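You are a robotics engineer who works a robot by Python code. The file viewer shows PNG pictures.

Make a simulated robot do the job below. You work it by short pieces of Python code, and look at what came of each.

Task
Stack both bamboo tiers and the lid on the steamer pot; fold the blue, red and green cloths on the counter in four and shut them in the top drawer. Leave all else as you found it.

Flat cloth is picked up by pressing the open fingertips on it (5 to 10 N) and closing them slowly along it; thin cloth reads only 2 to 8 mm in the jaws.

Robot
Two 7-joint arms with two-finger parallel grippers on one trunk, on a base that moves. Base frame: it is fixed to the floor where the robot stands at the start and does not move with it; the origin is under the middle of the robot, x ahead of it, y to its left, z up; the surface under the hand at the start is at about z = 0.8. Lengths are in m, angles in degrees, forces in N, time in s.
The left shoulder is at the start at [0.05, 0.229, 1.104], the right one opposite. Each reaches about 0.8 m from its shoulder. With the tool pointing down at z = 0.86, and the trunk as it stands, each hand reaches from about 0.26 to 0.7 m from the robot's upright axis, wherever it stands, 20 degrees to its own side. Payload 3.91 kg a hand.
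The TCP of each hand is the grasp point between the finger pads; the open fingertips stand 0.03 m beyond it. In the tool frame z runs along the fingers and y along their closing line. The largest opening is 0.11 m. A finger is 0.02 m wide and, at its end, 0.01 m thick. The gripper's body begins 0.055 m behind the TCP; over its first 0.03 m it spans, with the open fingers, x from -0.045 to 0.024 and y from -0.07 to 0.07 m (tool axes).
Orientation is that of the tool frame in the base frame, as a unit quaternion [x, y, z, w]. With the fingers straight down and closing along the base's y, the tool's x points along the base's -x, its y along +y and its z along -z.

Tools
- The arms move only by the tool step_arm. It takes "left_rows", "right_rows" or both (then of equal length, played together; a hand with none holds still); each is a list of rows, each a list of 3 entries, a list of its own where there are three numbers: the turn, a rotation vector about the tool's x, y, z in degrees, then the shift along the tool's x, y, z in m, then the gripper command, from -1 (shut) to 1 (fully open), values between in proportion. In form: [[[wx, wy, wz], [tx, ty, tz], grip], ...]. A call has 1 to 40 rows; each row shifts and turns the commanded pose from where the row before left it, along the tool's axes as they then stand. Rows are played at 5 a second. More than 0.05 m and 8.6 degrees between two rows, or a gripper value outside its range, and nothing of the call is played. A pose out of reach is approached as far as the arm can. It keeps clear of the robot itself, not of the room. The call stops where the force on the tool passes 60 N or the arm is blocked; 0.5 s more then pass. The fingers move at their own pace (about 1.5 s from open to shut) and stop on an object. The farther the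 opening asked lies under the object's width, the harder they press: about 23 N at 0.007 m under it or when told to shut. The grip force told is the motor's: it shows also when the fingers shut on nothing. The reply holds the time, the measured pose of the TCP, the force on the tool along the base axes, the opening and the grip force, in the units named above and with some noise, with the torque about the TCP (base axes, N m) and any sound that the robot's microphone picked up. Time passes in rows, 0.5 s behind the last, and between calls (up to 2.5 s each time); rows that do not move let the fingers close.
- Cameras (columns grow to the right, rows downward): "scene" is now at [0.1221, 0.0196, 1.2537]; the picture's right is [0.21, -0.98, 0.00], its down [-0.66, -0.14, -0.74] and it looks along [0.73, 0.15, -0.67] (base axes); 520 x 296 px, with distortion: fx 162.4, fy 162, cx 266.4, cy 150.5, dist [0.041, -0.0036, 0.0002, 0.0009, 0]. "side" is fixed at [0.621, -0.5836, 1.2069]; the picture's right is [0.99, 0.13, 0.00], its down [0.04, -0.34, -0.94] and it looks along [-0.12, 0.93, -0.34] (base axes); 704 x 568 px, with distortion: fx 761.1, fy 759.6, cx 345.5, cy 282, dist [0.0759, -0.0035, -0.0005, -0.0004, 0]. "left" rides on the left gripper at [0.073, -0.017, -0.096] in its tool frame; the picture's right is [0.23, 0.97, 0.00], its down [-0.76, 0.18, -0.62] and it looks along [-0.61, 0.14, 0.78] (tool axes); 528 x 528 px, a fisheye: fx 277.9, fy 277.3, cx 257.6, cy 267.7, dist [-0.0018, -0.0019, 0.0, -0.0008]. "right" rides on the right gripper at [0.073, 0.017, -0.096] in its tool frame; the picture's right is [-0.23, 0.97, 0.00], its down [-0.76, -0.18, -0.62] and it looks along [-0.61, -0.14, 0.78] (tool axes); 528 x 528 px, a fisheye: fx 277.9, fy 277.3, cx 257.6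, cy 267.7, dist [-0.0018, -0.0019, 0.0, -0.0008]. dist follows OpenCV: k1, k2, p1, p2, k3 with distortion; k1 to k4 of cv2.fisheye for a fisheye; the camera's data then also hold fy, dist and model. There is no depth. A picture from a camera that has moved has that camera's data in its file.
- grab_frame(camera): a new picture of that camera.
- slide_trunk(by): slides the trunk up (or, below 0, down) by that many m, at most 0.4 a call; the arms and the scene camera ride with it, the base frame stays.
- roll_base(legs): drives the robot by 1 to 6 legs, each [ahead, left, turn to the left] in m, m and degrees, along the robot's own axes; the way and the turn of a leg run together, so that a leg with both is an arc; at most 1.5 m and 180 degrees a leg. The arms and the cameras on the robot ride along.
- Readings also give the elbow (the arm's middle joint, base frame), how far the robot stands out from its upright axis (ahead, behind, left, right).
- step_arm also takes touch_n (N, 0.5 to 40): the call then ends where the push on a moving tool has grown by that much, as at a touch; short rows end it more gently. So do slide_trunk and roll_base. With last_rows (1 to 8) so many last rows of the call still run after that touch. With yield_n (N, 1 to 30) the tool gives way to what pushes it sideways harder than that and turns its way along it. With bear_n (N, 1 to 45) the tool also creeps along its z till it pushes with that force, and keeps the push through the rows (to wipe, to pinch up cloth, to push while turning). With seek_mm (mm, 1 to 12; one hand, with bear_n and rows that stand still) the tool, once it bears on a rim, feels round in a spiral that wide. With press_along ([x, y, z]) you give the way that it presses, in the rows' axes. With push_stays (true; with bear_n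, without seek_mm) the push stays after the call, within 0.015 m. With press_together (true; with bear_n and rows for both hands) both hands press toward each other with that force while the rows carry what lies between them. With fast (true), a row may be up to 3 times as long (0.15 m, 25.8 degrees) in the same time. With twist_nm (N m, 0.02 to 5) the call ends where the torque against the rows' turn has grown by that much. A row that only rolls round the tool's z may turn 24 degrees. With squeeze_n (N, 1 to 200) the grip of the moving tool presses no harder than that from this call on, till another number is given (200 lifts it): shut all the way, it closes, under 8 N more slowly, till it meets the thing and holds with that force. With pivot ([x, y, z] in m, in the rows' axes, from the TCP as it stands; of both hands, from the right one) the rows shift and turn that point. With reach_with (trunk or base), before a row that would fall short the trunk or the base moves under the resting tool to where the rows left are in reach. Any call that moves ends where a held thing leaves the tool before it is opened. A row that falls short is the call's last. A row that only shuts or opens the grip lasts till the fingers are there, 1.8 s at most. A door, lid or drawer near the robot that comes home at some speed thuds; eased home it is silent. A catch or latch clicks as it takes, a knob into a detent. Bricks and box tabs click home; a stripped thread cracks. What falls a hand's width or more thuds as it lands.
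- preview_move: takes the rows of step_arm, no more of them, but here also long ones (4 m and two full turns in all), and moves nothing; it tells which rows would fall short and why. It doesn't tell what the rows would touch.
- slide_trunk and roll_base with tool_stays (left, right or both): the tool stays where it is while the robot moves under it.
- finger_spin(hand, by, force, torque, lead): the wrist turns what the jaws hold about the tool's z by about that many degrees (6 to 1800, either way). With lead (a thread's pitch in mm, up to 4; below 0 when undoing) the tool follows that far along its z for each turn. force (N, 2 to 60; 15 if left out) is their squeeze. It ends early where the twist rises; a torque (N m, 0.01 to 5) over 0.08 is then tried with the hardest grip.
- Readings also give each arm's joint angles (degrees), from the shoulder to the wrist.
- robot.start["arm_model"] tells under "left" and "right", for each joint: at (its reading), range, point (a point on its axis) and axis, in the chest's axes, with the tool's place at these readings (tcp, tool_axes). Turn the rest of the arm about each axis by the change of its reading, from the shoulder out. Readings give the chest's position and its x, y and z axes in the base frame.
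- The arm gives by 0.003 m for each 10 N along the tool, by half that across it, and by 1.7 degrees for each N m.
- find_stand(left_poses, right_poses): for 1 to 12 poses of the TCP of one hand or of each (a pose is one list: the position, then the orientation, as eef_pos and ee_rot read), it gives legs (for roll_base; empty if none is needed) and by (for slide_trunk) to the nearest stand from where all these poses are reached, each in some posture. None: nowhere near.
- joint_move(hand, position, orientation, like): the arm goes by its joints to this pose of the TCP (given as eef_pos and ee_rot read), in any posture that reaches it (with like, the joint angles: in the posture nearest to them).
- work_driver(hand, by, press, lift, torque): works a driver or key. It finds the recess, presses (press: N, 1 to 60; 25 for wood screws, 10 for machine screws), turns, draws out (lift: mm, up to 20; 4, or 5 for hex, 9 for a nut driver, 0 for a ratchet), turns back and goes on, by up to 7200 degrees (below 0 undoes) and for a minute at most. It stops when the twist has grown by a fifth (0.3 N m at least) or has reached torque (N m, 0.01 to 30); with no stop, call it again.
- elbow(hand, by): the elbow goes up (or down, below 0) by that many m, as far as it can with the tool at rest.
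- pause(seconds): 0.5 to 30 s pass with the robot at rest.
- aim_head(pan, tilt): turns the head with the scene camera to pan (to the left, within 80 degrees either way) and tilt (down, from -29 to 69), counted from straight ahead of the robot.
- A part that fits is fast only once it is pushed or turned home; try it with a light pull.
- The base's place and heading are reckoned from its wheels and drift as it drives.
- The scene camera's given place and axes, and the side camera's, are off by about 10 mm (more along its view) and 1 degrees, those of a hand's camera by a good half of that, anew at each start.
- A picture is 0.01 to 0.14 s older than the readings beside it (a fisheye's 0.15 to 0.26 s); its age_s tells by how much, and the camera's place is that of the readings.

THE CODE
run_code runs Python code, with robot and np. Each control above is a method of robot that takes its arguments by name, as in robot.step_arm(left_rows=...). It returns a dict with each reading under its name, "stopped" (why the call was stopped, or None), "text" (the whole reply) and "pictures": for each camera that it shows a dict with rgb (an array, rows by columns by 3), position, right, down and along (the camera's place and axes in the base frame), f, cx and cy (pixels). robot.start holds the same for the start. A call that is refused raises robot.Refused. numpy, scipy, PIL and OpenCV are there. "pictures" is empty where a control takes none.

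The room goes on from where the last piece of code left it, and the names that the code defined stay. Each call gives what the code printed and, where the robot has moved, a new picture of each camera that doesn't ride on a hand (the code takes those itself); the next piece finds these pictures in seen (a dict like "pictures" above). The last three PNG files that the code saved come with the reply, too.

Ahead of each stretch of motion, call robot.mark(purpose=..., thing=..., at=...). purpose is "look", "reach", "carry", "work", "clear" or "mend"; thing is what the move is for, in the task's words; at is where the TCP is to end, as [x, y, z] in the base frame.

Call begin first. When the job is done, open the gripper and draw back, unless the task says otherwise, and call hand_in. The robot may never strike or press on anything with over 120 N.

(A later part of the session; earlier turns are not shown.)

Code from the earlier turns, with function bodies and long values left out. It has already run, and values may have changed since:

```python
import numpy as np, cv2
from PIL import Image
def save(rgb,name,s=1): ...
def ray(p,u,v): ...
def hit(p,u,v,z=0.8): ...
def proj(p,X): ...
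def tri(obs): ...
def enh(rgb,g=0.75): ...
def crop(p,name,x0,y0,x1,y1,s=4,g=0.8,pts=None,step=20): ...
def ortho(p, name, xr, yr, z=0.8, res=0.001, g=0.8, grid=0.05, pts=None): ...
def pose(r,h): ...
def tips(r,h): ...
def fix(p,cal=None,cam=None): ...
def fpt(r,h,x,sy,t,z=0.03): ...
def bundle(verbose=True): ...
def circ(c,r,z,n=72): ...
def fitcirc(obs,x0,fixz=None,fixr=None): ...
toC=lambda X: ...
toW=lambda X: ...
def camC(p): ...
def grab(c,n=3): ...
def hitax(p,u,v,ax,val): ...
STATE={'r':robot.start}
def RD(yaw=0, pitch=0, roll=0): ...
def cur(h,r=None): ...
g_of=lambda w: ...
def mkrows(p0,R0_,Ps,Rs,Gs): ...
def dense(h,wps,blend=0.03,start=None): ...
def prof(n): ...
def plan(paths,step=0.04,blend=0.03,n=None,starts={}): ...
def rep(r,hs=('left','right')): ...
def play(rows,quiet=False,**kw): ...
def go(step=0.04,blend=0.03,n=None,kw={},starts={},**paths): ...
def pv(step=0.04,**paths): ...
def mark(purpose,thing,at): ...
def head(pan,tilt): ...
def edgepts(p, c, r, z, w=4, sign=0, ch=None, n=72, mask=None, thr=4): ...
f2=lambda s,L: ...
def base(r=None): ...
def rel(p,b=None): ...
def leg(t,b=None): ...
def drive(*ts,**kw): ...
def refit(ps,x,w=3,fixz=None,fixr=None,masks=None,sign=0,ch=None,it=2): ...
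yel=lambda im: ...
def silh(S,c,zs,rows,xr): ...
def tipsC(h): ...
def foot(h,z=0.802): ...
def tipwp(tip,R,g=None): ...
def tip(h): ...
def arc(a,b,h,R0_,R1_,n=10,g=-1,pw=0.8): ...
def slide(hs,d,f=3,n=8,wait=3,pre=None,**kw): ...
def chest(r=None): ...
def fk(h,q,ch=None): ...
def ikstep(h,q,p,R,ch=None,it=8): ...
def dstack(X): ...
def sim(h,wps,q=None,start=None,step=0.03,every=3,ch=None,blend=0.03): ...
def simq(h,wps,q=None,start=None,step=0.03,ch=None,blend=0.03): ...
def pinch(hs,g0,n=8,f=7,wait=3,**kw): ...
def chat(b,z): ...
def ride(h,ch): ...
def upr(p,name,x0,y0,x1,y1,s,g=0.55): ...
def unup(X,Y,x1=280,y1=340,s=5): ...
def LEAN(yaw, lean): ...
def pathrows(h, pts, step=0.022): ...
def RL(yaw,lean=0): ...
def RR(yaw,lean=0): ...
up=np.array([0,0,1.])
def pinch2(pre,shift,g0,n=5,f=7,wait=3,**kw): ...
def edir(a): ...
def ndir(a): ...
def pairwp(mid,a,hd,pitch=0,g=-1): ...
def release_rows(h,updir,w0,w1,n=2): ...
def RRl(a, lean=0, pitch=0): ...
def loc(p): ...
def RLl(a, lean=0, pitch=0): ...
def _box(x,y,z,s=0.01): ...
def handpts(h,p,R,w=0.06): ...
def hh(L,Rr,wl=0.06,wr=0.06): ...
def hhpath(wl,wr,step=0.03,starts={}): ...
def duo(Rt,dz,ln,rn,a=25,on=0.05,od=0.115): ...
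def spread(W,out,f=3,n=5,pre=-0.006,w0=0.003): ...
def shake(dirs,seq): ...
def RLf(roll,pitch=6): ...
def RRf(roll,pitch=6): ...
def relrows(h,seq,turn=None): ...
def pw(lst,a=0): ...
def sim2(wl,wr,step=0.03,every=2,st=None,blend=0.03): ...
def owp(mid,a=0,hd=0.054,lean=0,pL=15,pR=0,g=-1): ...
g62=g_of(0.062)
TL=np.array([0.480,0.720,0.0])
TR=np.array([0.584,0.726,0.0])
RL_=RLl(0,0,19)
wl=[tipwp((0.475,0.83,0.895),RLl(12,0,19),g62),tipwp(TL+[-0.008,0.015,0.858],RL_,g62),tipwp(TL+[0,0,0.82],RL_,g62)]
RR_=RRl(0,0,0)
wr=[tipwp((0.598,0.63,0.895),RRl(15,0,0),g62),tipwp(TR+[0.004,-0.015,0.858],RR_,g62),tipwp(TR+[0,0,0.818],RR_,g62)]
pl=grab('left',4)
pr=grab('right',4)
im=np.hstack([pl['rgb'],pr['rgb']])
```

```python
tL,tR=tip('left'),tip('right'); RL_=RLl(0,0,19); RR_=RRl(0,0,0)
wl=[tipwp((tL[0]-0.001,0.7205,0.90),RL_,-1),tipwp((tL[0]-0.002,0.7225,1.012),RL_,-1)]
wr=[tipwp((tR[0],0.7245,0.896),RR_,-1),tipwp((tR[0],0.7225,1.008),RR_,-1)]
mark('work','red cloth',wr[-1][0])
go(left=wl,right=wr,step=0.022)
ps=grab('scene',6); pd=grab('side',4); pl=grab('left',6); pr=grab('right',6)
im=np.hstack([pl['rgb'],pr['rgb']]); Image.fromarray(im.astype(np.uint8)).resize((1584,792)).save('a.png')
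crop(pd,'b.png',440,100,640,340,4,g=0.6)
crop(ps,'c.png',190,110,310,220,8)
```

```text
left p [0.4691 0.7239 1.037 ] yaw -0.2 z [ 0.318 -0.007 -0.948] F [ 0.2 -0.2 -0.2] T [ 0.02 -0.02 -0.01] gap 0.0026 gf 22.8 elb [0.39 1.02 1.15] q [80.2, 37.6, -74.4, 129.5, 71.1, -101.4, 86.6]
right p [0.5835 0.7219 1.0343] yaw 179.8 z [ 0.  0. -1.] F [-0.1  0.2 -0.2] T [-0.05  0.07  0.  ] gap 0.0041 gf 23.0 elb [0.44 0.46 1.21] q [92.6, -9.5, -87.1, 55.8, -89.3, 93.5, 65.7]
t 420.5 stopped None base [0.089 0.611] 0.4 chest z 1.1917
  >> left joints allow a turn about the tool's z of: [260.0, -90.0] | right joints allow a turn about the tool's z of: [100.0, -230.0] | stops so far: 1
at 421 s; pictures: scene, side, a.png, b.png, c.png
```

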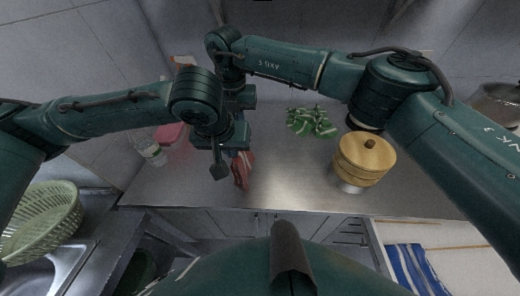

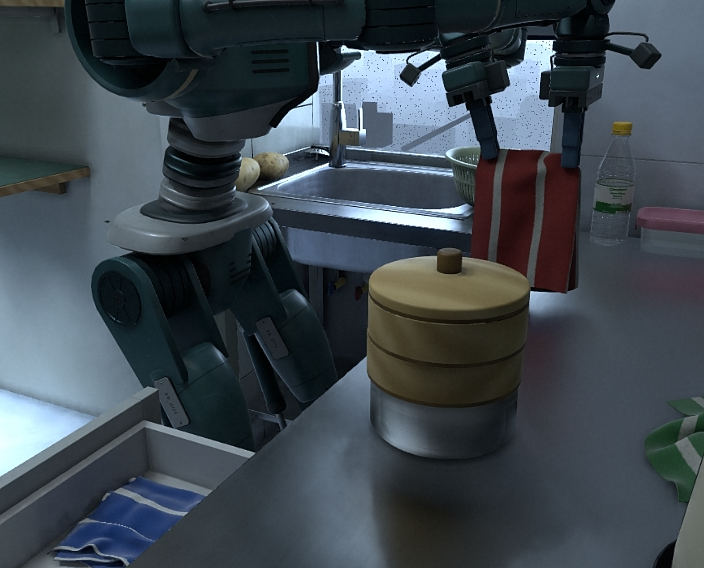

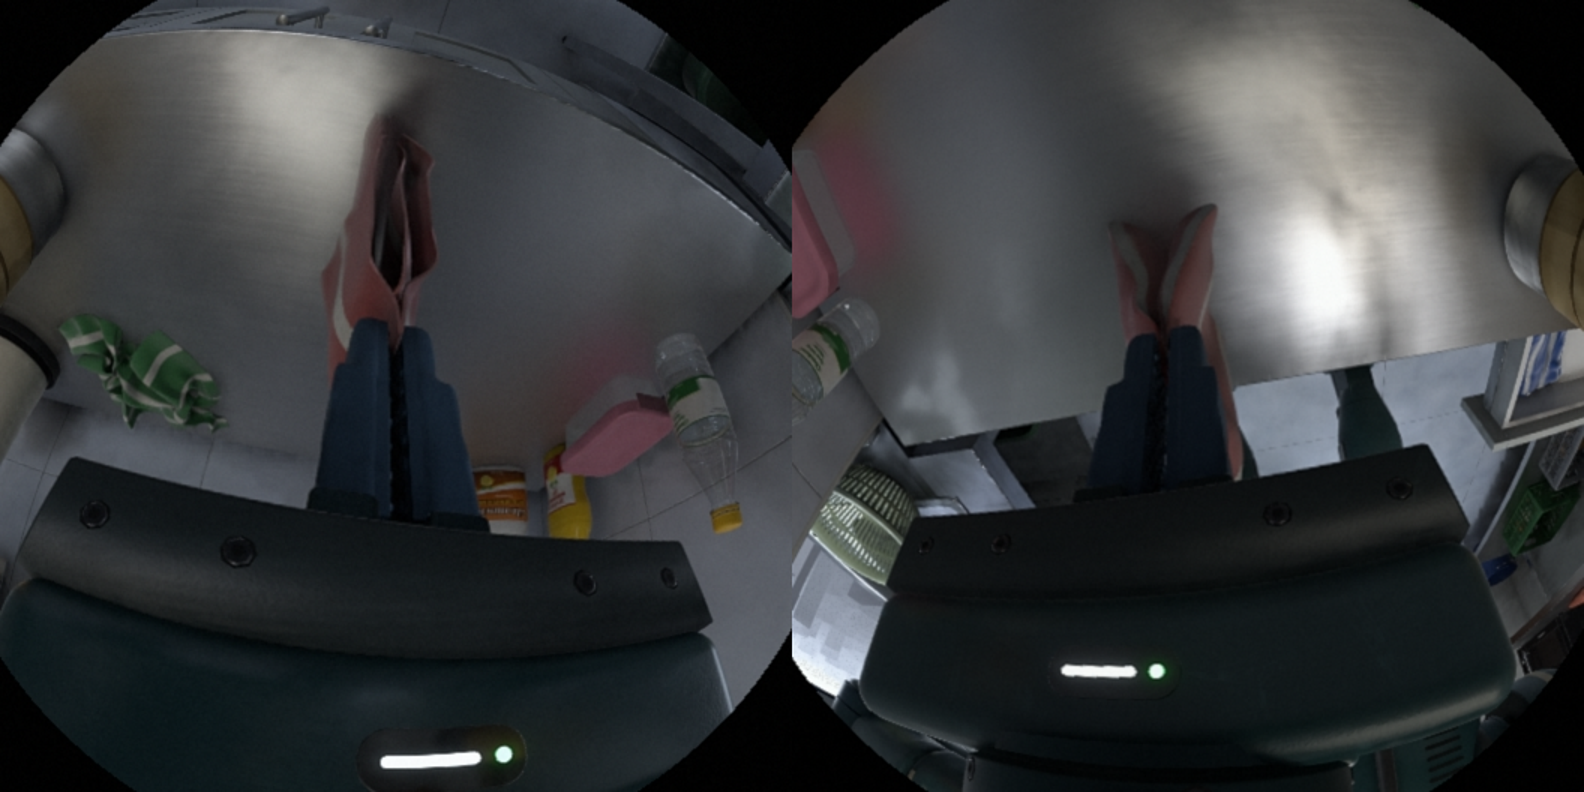

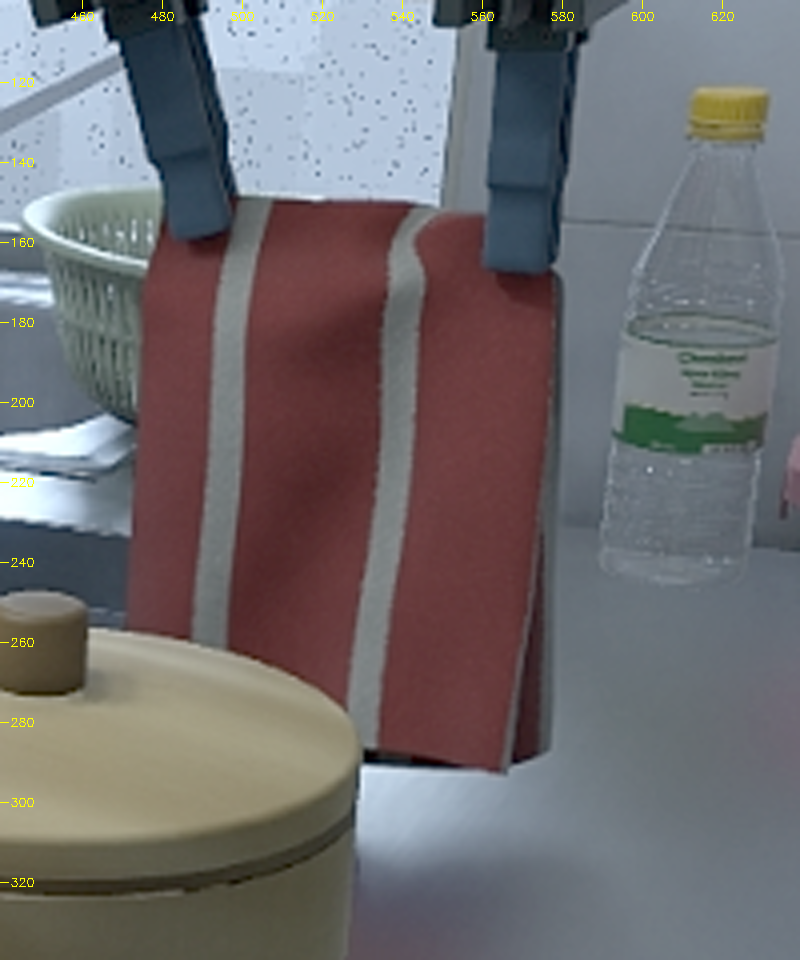

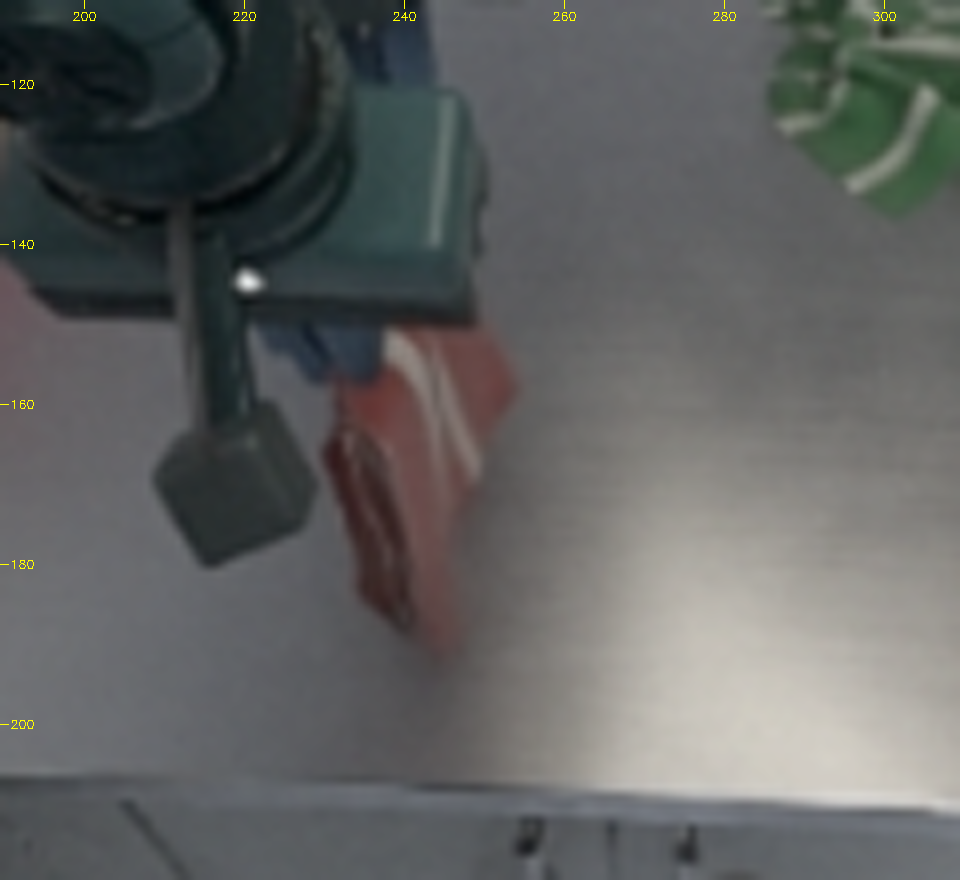

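```python
pl=grab('left',12)
crop(pl,'a.png',200,60,320,250,6,g=0.55,step=10)
crop(pr,'b.png',190,110,310,250,6,g=0.55,step=10)
```

```text
at 423 s; pictures: a.png, b.png
```

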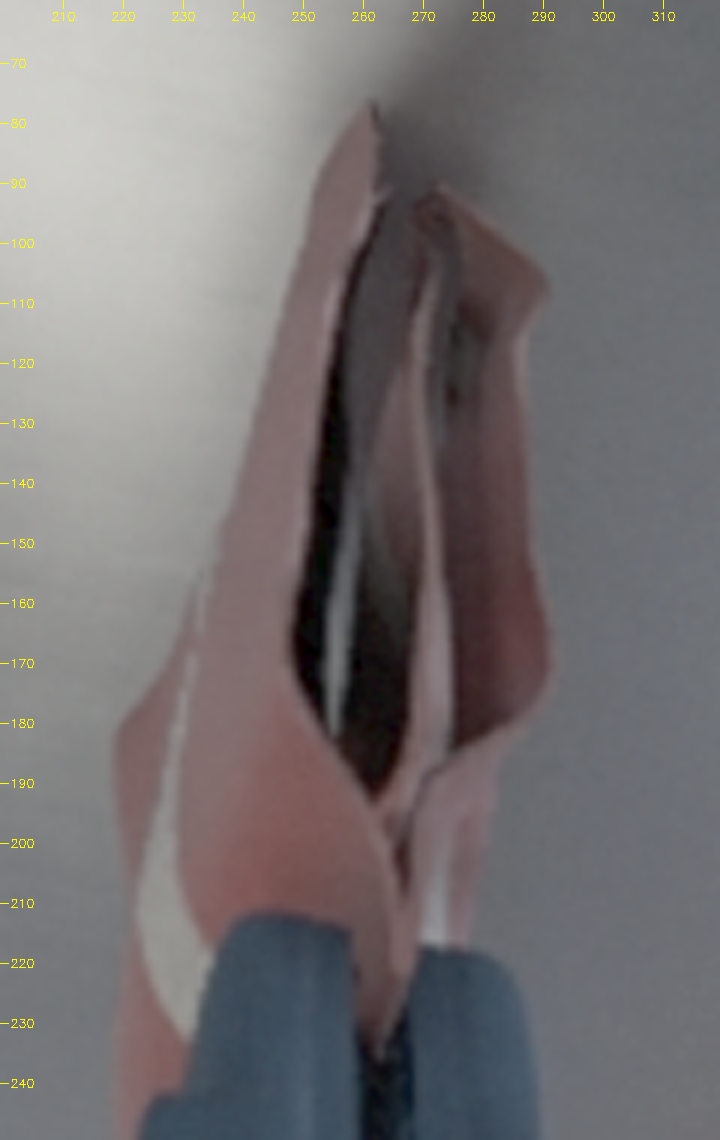

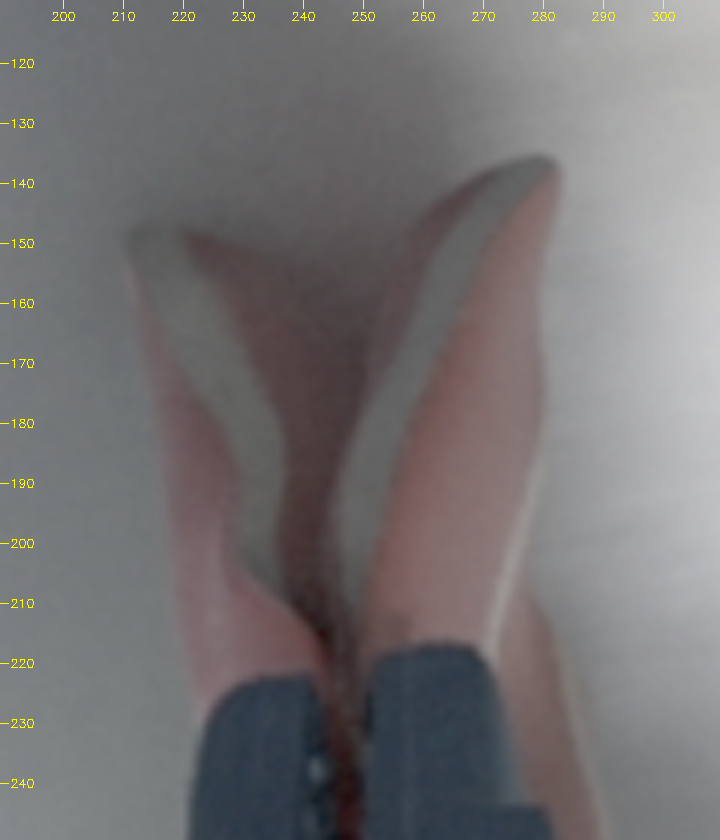

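```python
def ow2(v,z,lean,du=0,g=-1):
    return tipwp((0.478+du,v,z+0.004),RLl(0,lean,19),g), tipwp((0.5835+du,v,z),RRl(0,lean,0),g)
seq=[ow2(0.68,1.026,0,-0.003),ow2(0.53,1.028,0,-0.011),ow2(0.485,1.015,0,-0.012),ow2(0.51,0.99,-1,-0.012),ow2(0.55,0.96,-3,-0.012),ow2(0.605,0.915,-6,-0.012),ow2(0.66,0.86,-9,-0.012),ow2(0.705,0.817,-12,-0.012)]
wl=[s[0] for s in seq]; wr=[s[1] for s in seq]
st=sim2(wl,wr,step=0.025,every=4,blend=0.02)
r=robot.preview_move(**{h+'_rows':v[:40] for h,v in plan({'left':wl,'right':wr},0.025,0.02).items()}); print(r['text'], len(plan({'left':wl,'right':wr},0.025,0.02)['left']))
```

```text
4 L [0.464 0.654 1.059] [  84   22  -75  123   73 -106   94] R [0.579 0.653 1.056] [ 94   4 -85  72 -88  96  68] aa 0.045 ah 0.032 hh 0.046 stack 0.178 err 0.000
8 L [0.459 0.555 1.06 ] [  86    3  -78  108   71 -106   99] R [0.574 0.554 1.058] [ 94  22 -85  87 -87  97  66] aa 0.042 ah 0.027 hh 0.046 stack 0.159 err 0.000
12 L [0.456 0.505 1.028] [  84   -5  -82  100   66 -102  100] R [0.571 0.506 1.025] [ 91  30 -87  93 -90  94  63] aa 0.038 ah 0.025 hh 0.046 stack 0.102 err 0.000
16 L [0.456 0.583 0.967] [ 77  13 -87 116  59 -94  99] R [0.571 0.584 0.964] [ 86  15 -92  83 -95  91  69] aa 0.046 ah 0.039 hh 0.044 stack 0.127 err 0.000
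20 L [0.456 0.657 0.9  ] [ 70  31 -94 124  48 -81  94] R [0.571 0.657 0.897] [ 80  -2 -97  65 -99  88  68] aa 0.047 ah 0.045 hh 0.042 stack 0.116 err 0.000
24 L [0.456 0.711 0.849] [ 64  43 -98 124  41 -67  88] R [0.571 0.711 0.846] [  74  -19 -100   39 -102   86   62] aa 0.038 ah 0.040 hh 0.041 stack 0.139 err 0.000
min arm-arm 0.036 arm-hand 0.022 hand-hand 0.041 stack 0.097 err 0.000
every row is in reach 24
at 423 s; pictures: scene, side
```

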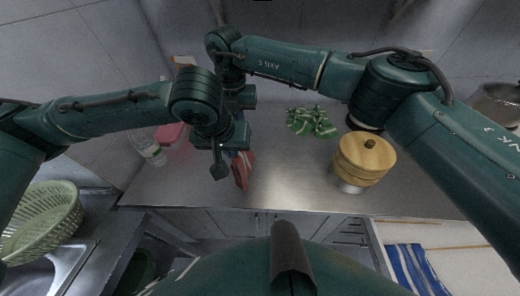

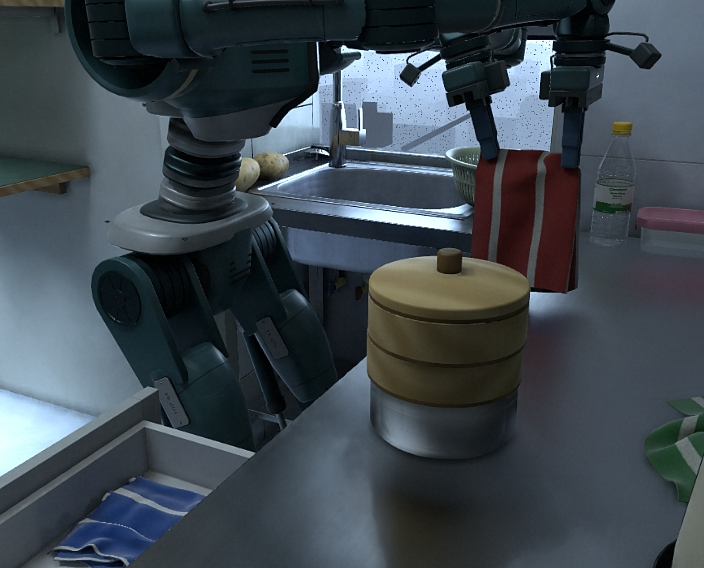

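```python
seq=[ow2(0.68,1.026,0,-0.003),ow2(0.49,1.024,0,-0.012)]
wl=[s[0] for s in seq]; wr=[s[1] for s in seq]
r1=plan({'left':wl,'right':wr},0.028,0.02); starts={'left':wl[-1][:2],'right':wr[-1][:2]}
seq=[ow2(0.505,0.997,-1,-0.012),ow2(0.55,0.962,-3,-0.012),ow2(0.605,0.917,-6,-0.012),ow2(0.66,0.861,-9,-0.012),ow2(0.705,0.818,-12,-0.012)]
wl=[s[0] for s in seq]; wr=[s[1] for s in seq]
r2=plan({'left':wl,'right':wr},0.022,0.02,starts=starts)
mark('work','red cloth',wr[-1][0])
play({h:r1[h]+r2[h] for h in r1})
ps=grab('scene',6); pd=grab('side',4); pl=grab('left',6); pr=grab('right',6)
im=np.hstack([pl['rgb'],pr['rgb']]); Image.fromarray(im.astype(np.uint8)).resize((1584,792)).save('a.png')
ortho(pl,'b.png',(0.40,0.64),(0.46,0.80),0.805,0.0004); ortho(pr,'c.png',(0.40,0.64),(0.46,0.80),0.805,0.0004);
```

```text
left p [0.4574 0.7117 0.85  ] yaw -4.0 z [ 0.323 -0.206 -0.924] F [1.  0.3 0.5] T [ 0.02 -0.07  0.02] gap 0.0026 gf 22.6 elb [0.36 1.04 1.1 ] q [69.0, 42.7, -102.5, 124.6, 41.5, -65.5, 91.0]
right p [0.5715 0.7109 0.8474] yaw 179.6 z [ 0.005 -0.209 -0.978] F [-1.7  0.1  0.6] T [-0.03 -0.    0.01] gap 0.0041 gf 22.8 elb [0.41 0.51 1.11] q [74.5, -18.8, -99.8, 40.5, -102.1, 86.4, 62.7]
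t 428.9 stopped None base [0.089 0.611] 0.4 chest z 1.1887
  >> left joints allow a turn about the tool's z of: [300.0, -150.0] | right joints allow a turn about the tool's z of: [110.0, -230.0] | stops so far: 1
at 429 s; pictures: scene, side, a.png, b.png, c.png
```

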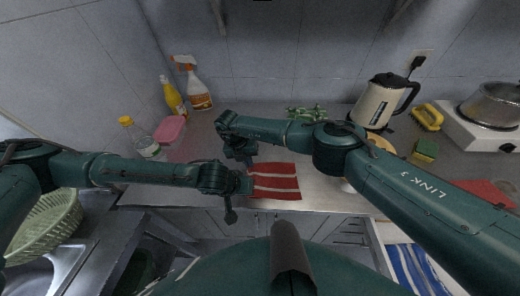

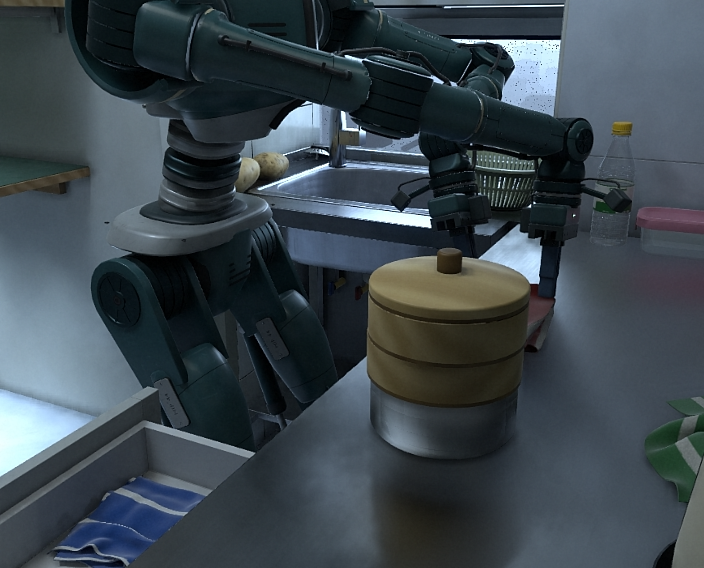

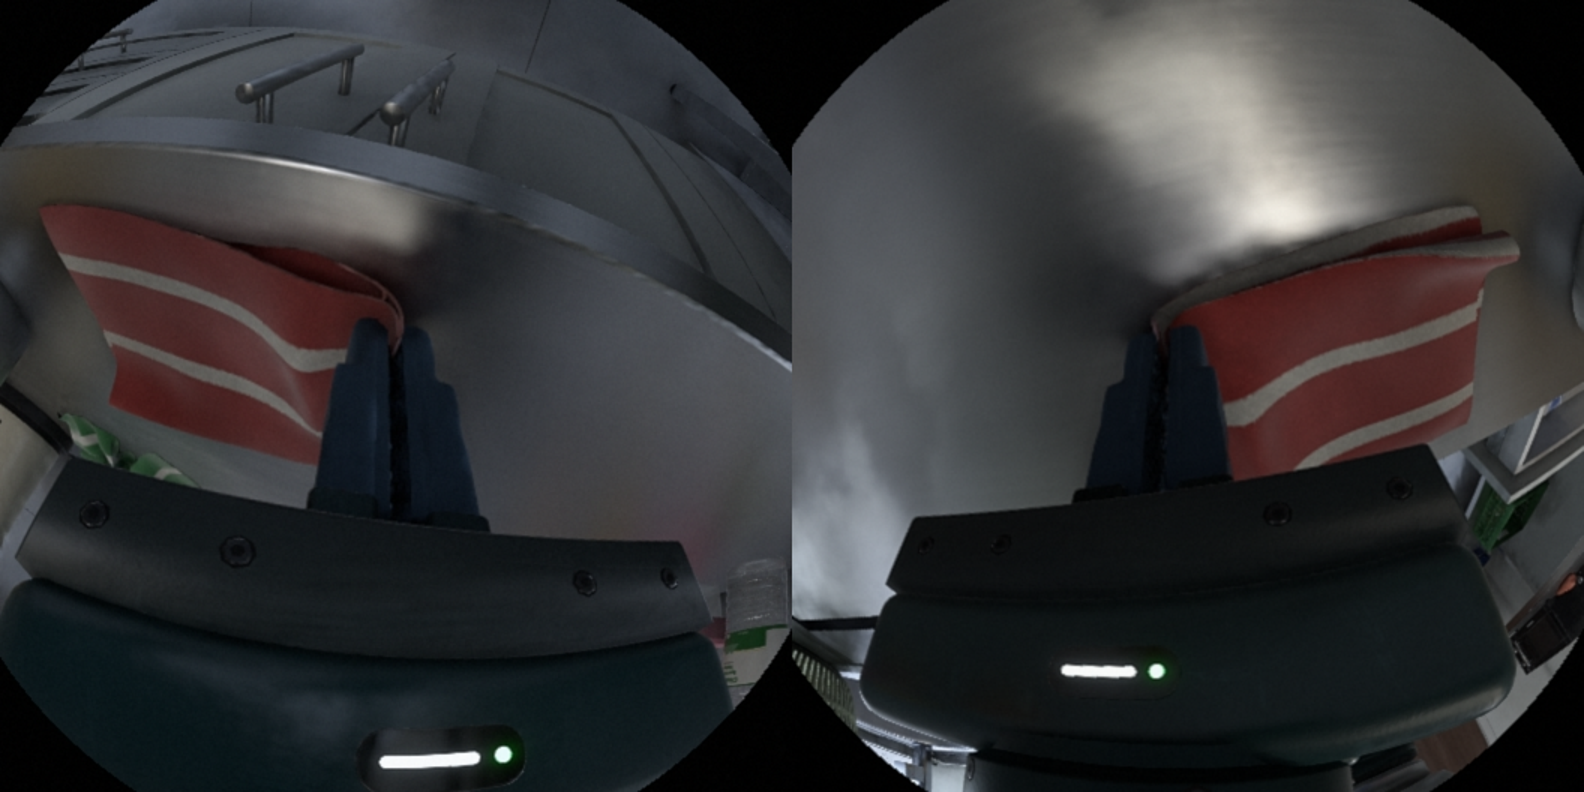

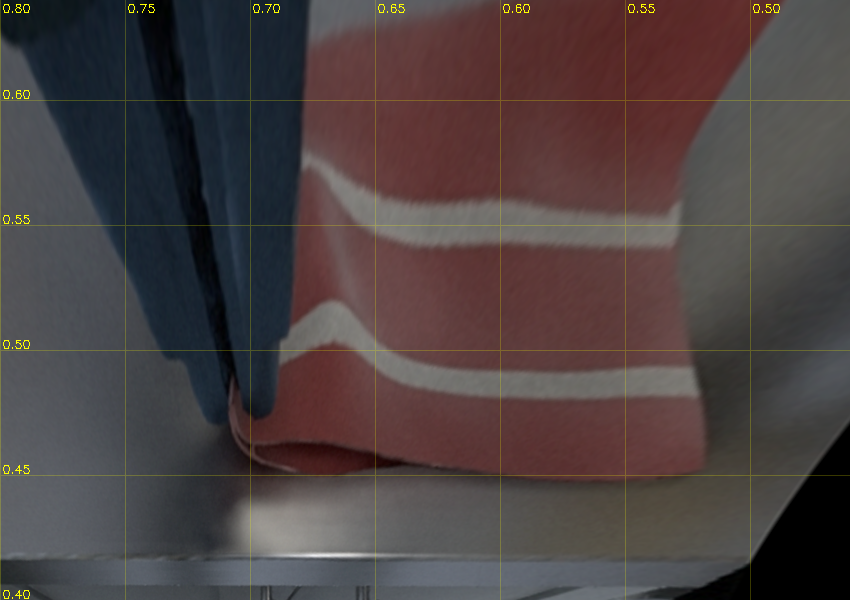

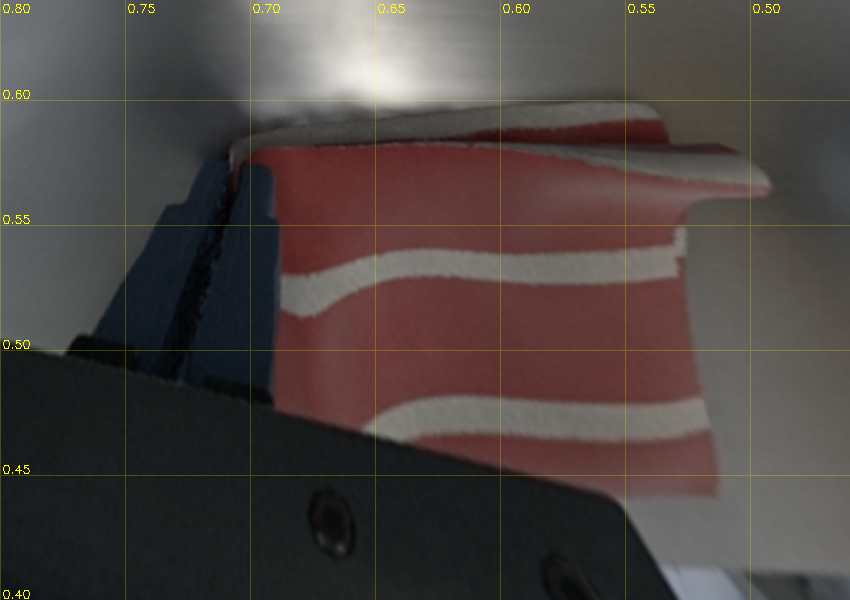

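```python
rows={};starts={}
for h in ('left','right'):
    rr,sh=release_rows(h,up,0.004,0.026); rows[h]=rr; p,R=cur(h); starts[h]=(p+sh,R)
g26=g_of(0.026); g100=g_of(0.10)
wl=[tipwp((0.466,0.738,0.829),RLl(0,-8,19),g26),tipwp((0.462,0.775,0.865),RLl(0,-2,19),g26),tipwp((0.47,0.87,0.93),RLl(25,0,12),g26),tipwp((0.50,0.92,0.97),RLl(60,0,5),g26)]
wr=[tipwp((0.5715,0.736,0.826),RRl(0,-4,0),g26),tipwp((0.5715,0.735,0.862),RRl(0,0,0),g_of(0.045)),tipwp((0.555,0.68,0.885),RRl(0,0,0),g_of(0.08)),tipwp((0.515,0.645,0.855),RRl(0,0,0),g100)]
st0={h:(np.array(STATE['r'][h+'_joint angles'],float),)+starts[h] for h in starts}
st=sim2(wl,wr,step=0.03,every=1,st=st0,blend=0.02)
```

```text
1 L [0.457 0.711 0.853] [  70   42 -102  125   42  -67   92] R [0.571 0.704 0.85 ] [  75  -16  -99   45 -102   86   64] aa 0.043 ah 0.042 hh 0.041 stack 0.127 err 0.000
2 L [0.456 0.73  0.856] [  71   45 -103  126   43  -68   90] R [0.571 0.712 0.852] [  75  -16  -99   44 -102   85   64] aa 0.047 ah 0.044 hh 0.043 stack 0.128 err 0.000
3 L [0.455 0.754 0.87 ] [  73   48 -103  129   45  -71   89] R [0.571 0.723 0.853] [  75  -17  -98   43 -101   84   63] aa 0.051 ah 0.041 hh 0.046 stack 0.130 err 0.000
4 L [0.453 0.773 0.89 ] [  76   50 -102  132   48  -75   88] R [0.571 0.732 0.858] [  75  -17  -97   44 -101   83   63] aa 0.056 ah 0.038 hh 0.049 stack 0.131 err 0.000
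5 L [0.454 0.792 0.905] [  78   53 -101  133   53  -77   89] R [0.571 0.736 0.866] [  76  -16  -95   45 -100   82   63] aa 0.060 ah 0.035 hh 0.042 stack 0.130 err 0.000
6 L [0.457 0.81  0.918] [ 80  56 -99 133  57 -79  90] R [0.571 0.736 0.878] [  77  -14  -94   49 -100   82   65] aa 0.064 ah 0.036 hh 0.032 stack 0.127 err 0.000
7 L [0.459 0.828 0.931] [ 82  59 -98 132  62 -81  91] R [0.57  0.731 0.889] [ 78 -11 -93  53 -99  82  66] aa 0.069 ah 0.032 hh 0.021 stack 0.122 err 0.000
8 L [0.462 0.846 0.944] [ 83  62 -96 132  66 -83  91] R [0.568 0.722 0.897] [ 78  -9 -93  57 -99  83  67] aa 0.075 ah 0.038 hh 0.010 stack 0.119 err 0.000
9 L [0.464 0.863 0.956] [ 85  64 -95 130  70 -85  92] R [0.564 0.711 0.902] [ 79  -6 -93  62 -99  83  69] aa 0.084 ah 0.056 hh 0.028 stack 0.115 err 0.000
10 L [0.468 0.873 0.964] [ 86  65 -94 129  73 -86  94] R [0.561 0.698 0.907] [ 80  -3 -93  66 -99  84  70] aa 0.093 ah 0.073 hh 0.045 stack 0.112 err 0.000
11 L [0.473 0.881 0.97 ] [ 87  65 -93 127  75 -87  97] R [0.556 0.687 0.911] [ 80  -1 -93  70 -99  84  72] aa 0.101 ah 0.082 hh 0.054 stack 0.110 err 0.000
12 L [0.479 0.888 0.976] [ 87  65 -92 125  77 -88  99] R [0.55  0.677 0.91 ] [ 80   2 -93  74 -99  84  73] aa 0.111 ah 0.089 hh 0.067 stack 0.108 err 0.000
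13 L [0.484 0.896 0.982] [ 88  66 -91 123  80 -89 102] R [0.542 0.668 0.905] [  79    4  -93   78 -100   84   75] aa 0.122 ah 0.100 hh 0.087 stack 0.104 err 0.000
14 L [0.489 0.903 0.988] [ 89  66 -91 121  82 -90 104] R [0.533 0.661 0.898] [  79    6  -94   81 -100   83   76] aa 0.135 ah 0.105 hh 0.090 stack 0.099 err 0.000
15 L [0.494 0.91  0.994] [ 89  66 -90 118  83 -91 107] R [0.524 0.653 0.892] [  78    7  -95   84 -101   83   78] aa 0.150 ah 0.105 hh 0.100 stack 0.096 err 0.000
16 L [0.497 0.915 0.998] [ 89  66 -90 117  85 -92 109] R [0.518 0.648 0.887] [  78    9  -95   86 -102   82   79] aa 0.161 ah 0.108 hh 0.111 stack 0.093 err 0.000
17 L [0.499 0.918 1.   ] [ 90  66 -89 116  85 -92 110] R [0.515 0.645 0.885] [  77    9  -95   87 -102   82   79] aa 0.168 ah 0.111 hh 0.118 stack 0.092 err 0.000
min arm-arm 0.043 arm-hand 0.032 hand-hand 0.010 stack 0.092 err 0.000
at 429 s; pictures: none, as the robot has not moved
```

```python
wl=[tipwp((0.464,0.738,0.829),RLl(0,-8,19),g26),tipwp((0.455,0.79,0.85),RLl(0,-2,19),g26),tipwp((0.458,0.885,0.885),RLl(10,0,15),g26),tipwp((0.50,0.92,0.96),RLl(55,0,5),g26)]
st=sim2(wl,wr,step=0.03,every=0,st=st0,blend=0.02)
r2=plan({'left':wl,'right':wr},0.03,0.02,starts=starts)
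mark('clear','red cloth',wr[-1][0])
play({h:rows[h]+r2[h] for h in rows})
ps=grab('scene',6); pd=grab('side',4); pl=grab('left',6); pr=grab('right',6)
im=np.hstack([pl['rgb'],pr['rgb']]); Image.fromarray(im.astype(np.uint8)).resize((1584,792)).save('a.png')
ortho(pr,'b.png',(0.40,0.64),(0.46,0.80),0.806,0.0004,pts=foot('right',0.806)); crop(ps,'c.png',220,130,340,220,8)
```

```text
min arm-arm 0.043 arm-hand 0.042 hand-hand 0.037 stack 0.092 err 0.000
left p [0.498  0.9179 0.9892] yaw 54.9 z [ 0.047  0.069 -0.996] F [-0.3 -0.1  0.3] T [ 0.   -0.03 -0.02] gap 0.0263 gf 0.0 elb [0.28 1.12 1.19] q [91.3, 66.4, -93.1, 116.2, 85.0, -89.4, 104.7]
right p [0.5159 0.644  0.8848] yaw -179.9 z [ 0.001  0.006 -1.   ] F [-0.   0.3  0.3] T [-0.04  0.    0.02] gap 0.1003 gf 0.0 elb [0.44 0.36 1.12] q [77.6, 9.4, -95.2, 87.1, -101.9, 82.1, 79.0]
t 433.3 stopped None base [0.089 0.611] 0.4 chest z 1.187
  >> left joints allow a turn about the tool's z of: [270.0, -60.0] | right joints allow a turn about the tool's z of: [110.0, -250.0] | stops so far: 1
at 433 s; pictures: scene, side, a.png, b.png, c.png
```

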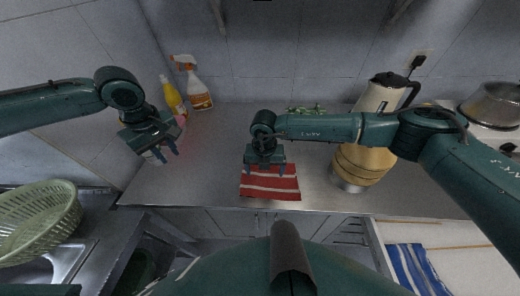

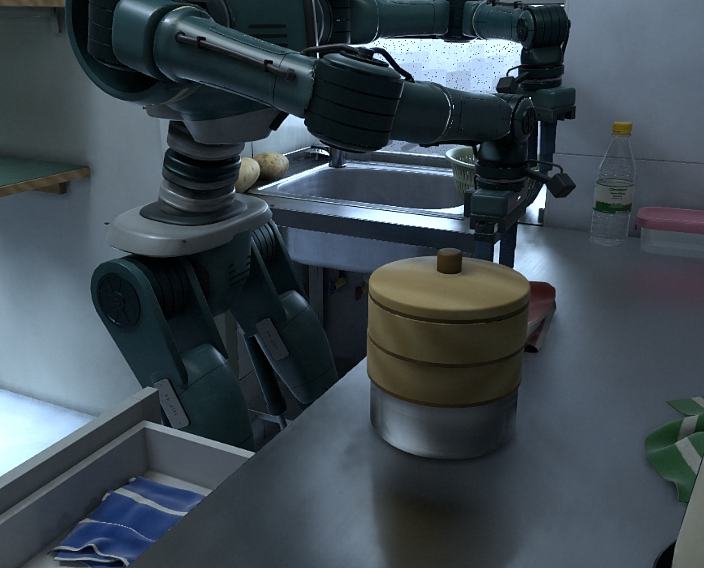

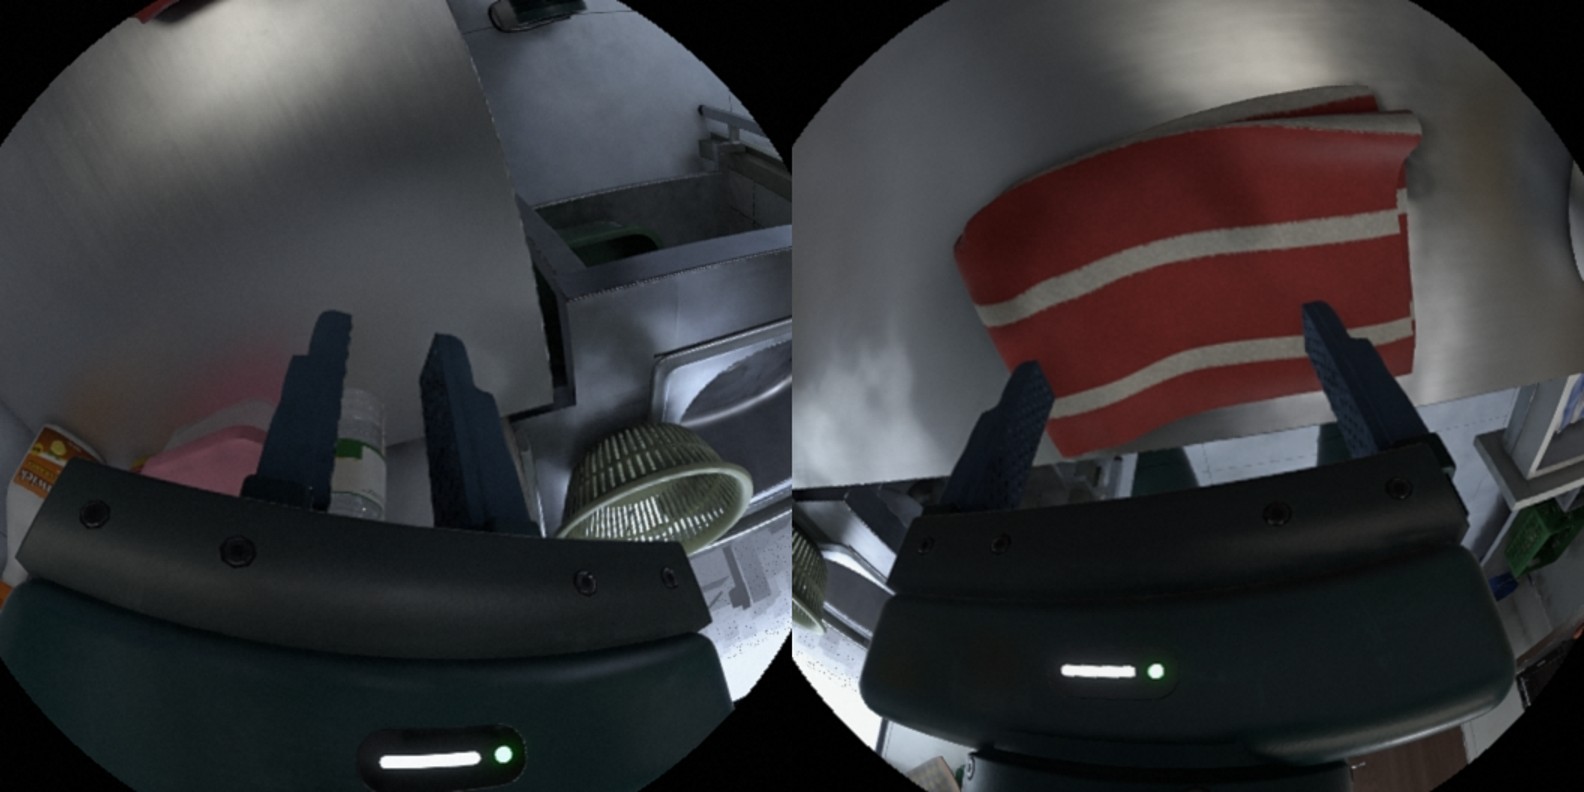

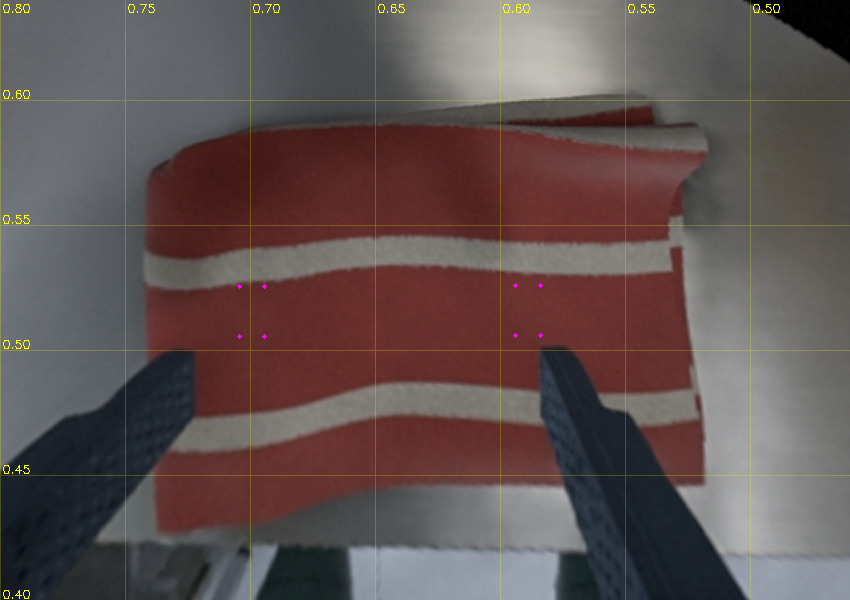

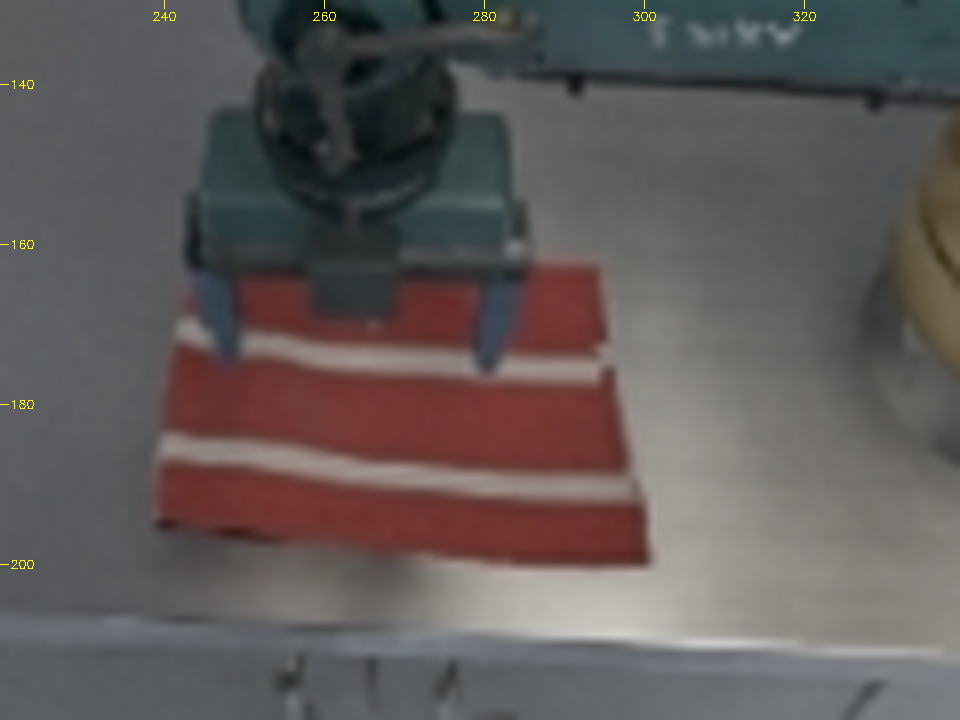

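```python
mark('reach','red cloth',(0.518,0.647,0.836))
go(right=[tipwp((0.518,0.647,0.818),RRl(0,0,0),g100)],step=0.02)
r=pinch2({'right':[0,0,-0.008]},{},0.10,n=7)
pr=grab('right',4); pd=grab('side',3)
crop(pr,'a.png',0,0,528,400,2,step=40)
print(tip('right'))
```

```text
right p [0.5181 0.647  0.848 ] yaw -180.0 z [-0.001 -0.004 -1.   ] F [-0.1  0.3  0.4] T [-0.05 -0.01  0.02] gap 0.1003 gf 0.1 elb [0.44 0.37 1.1 ] q [74.3, 7.6, -97.4, 82.7, -104.5, 79.2, 77.6]
t 434.1 stopped None base [0.089 0.611] 0.4 chest z 1.187
  >> right joints allow a turn about the tool's z of: [120.0, -250.0] | stops so far: 1
right p [0.518  0.6479 0.836 ] yaw -179.6 z [ 0.001 -0.006 -1.   ] F [-0.3 -0.2  7.4] T [-0.06  0.02  0.02] gap 0.007 gf 13.5 elb [0.43 0.37 1.1 ] q [73.2, 7.0, -98.1, 81.3, -105.4, 78.1, 77.0]
t 439.1 stopped None base [0.089 0.611] 0.4 chest z 1.187
  >> right joints allow a turn about the tool's z of: [100.0, -250.0] | stops so far: 1
[0.51798542 0.64770052 0.80600054]
at 439 s; pictures: scene, side, a.png
```

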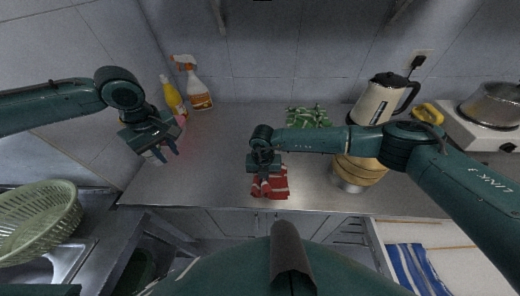

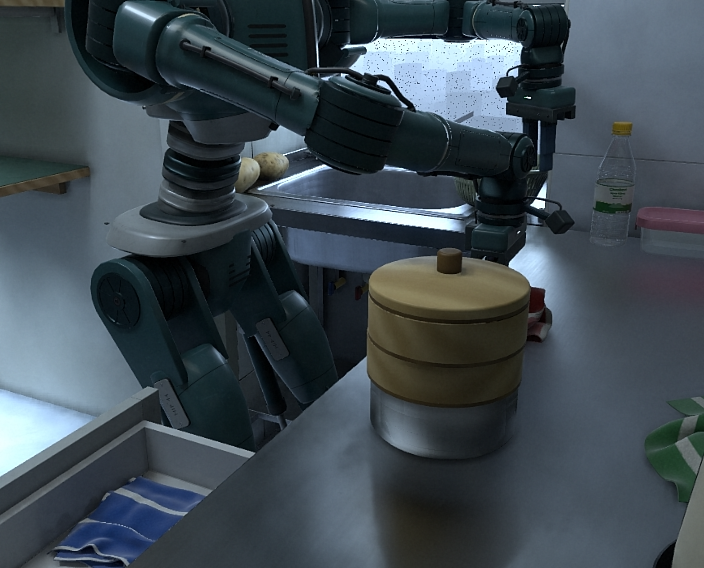

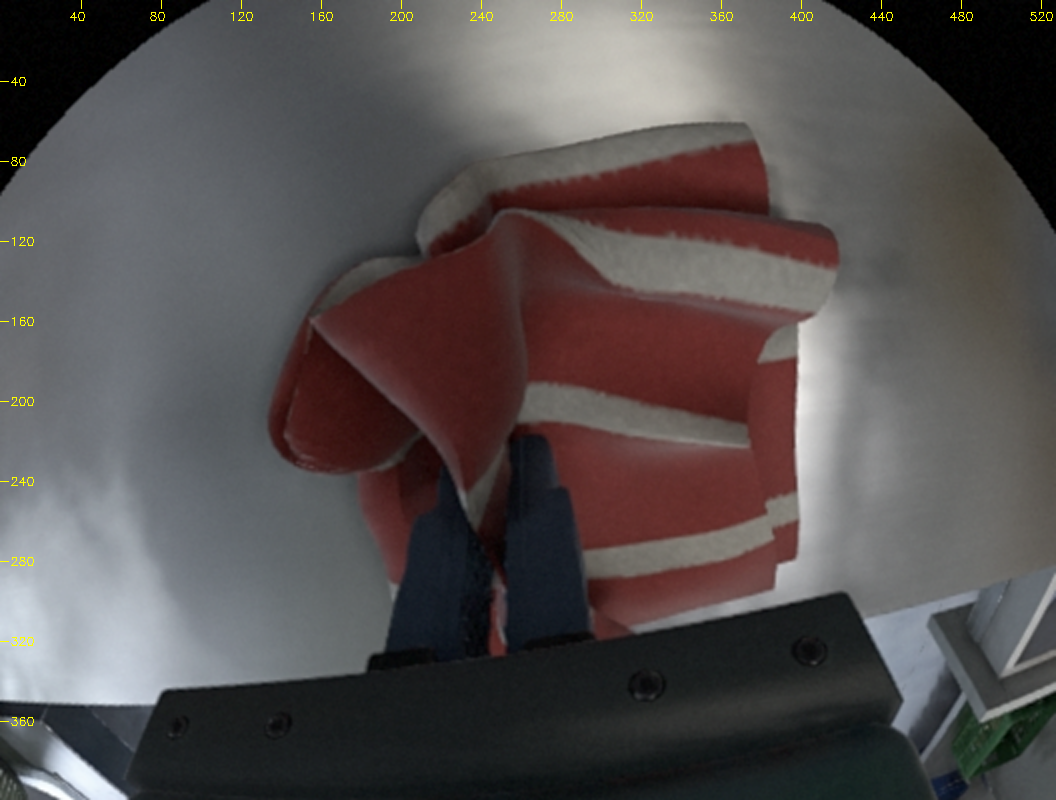

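```python
RV=RRl(0,0,0)
wr=[tipwp((0.513,0.645,0.87),RV,-1),tipwp((0.45,0.59,0.945),RV,-1),tipwp((0.39,0.48,0.965),RV,-1),tipwp((0.381,0.33,0.962),RV,-1),tipwp((0.33,0.08,0.93),RV,-1),tipwp((0.293,-0.06,0.85),RV,-1),tipwp((0.291,-0.075,0.80),RV,-1)]
sim('right',wr,every=4,step=0.035)
r=pv(right=wr,step=0.035)
```

```text
4 [0.491 0.626 0.926] elb [0.44 0.33 1.14] q [ 81  14 -93  98 -99  86  84] err 0.000 arm-stack 0.109 hand-stack 0.150
8 [0.42  0.534 0.985] elb [0.41 0.23 1.17] q [ 86  33 -88 125 -93  92  92] err 0.000 arm-stack 0.157 hand-stack 0.122
12 [0.386 0.405 0.994] elb [0.3  0.12 1.18] q [ 86  63 -87 140 -91  91  76] err 0.000 arm-stack 0.189 hand-stack 0.105
16 [0.369 0.27  0.984] elb [0.14 0.08 1.19] q [ 84  94 -87 138 -92  88  44] err 0.000 arm-stack 0.187 hand-stack 0.113
20 [0.341 0.136 0.967] elb [0.05 0.09 1.2 ] q [ 82 111 -91 124 -92  82  13] err 0.000 arm-stack 0.232 hand-stack 0.160
24 [0.312 0.012 0.921] elb [0.04 0.09 1.2 ] q [ 81 113 -99 101 -90  73 -12] err 0.000 arm-stack 0.300 hand-stack 0.253
28 [ 0.291 -0.072  0.841] elb [0.08 0.08 1.19] q [  82  103 -116   75  -78   58  -32] err 0.000 arm-stack 0.354 hand-stack 0.331
29 [ 0.291 -0.075  0.83 ] elb [0.09 0.08 1.18] q [  82  102 -119   73  -76   56  -33] err 0.000 arm-stack 0.355 hand-stack 0.334
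right min arm-stack 0.075 hand-stack 0.094 max err 0.000
29 rows: every row is in reach
at 439 s; pictures: scene, side
```

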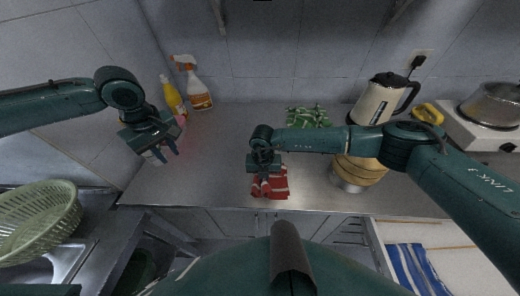

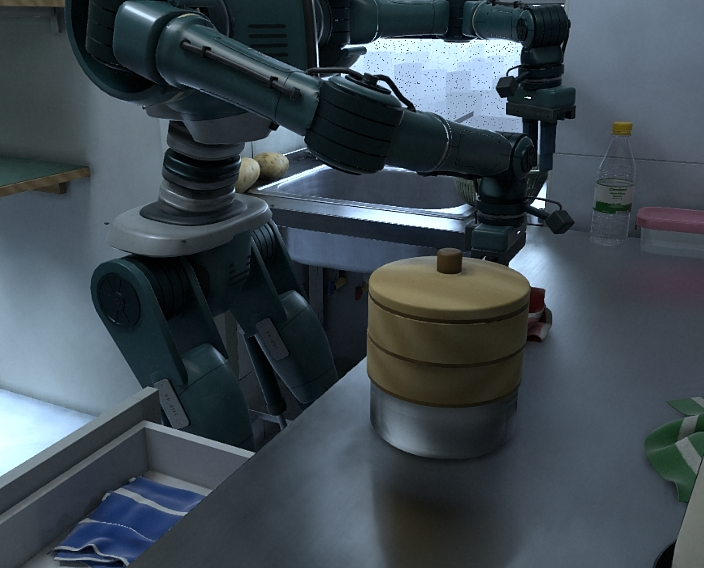

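```python
mark('carry','red cloth',(0.291,-0.005,0.712))
go(right=wr,step=0.035)
ps=grab('scene',6); pd=grab('side',4); pr=grab('right',6)
crop(pr,'a.png',0,0,528,400,2,step=40)
crop(pd,'b.png',0,330,300,568,3,g=0.6)
crop(ps,'c.png',370,170,520,296,7,g=0.7)
```

```text
right p [ 0.2872 -0.074   0.827 ] yaw 179.7 z [-0.003  0.006 -1.   ] F [ 0.2  0.3 -0.2] T [-0.05  0.04  0.03] gap 0.0067 gf 12.6 elb [0.09 0.08 1.19] q [80.3, 101.7, -118.5, 73.1, -74.7, 55.0, -33.7]
t 445.3 stopped None base [0.089 0.611] 0.4 chest z 1.1881
  >> right joints allow a turn about the tool's z of: [200.0, -140.0] | stops so far: 1
at 446 s; pictures: scene, side, a.png, b.png, c.png
```

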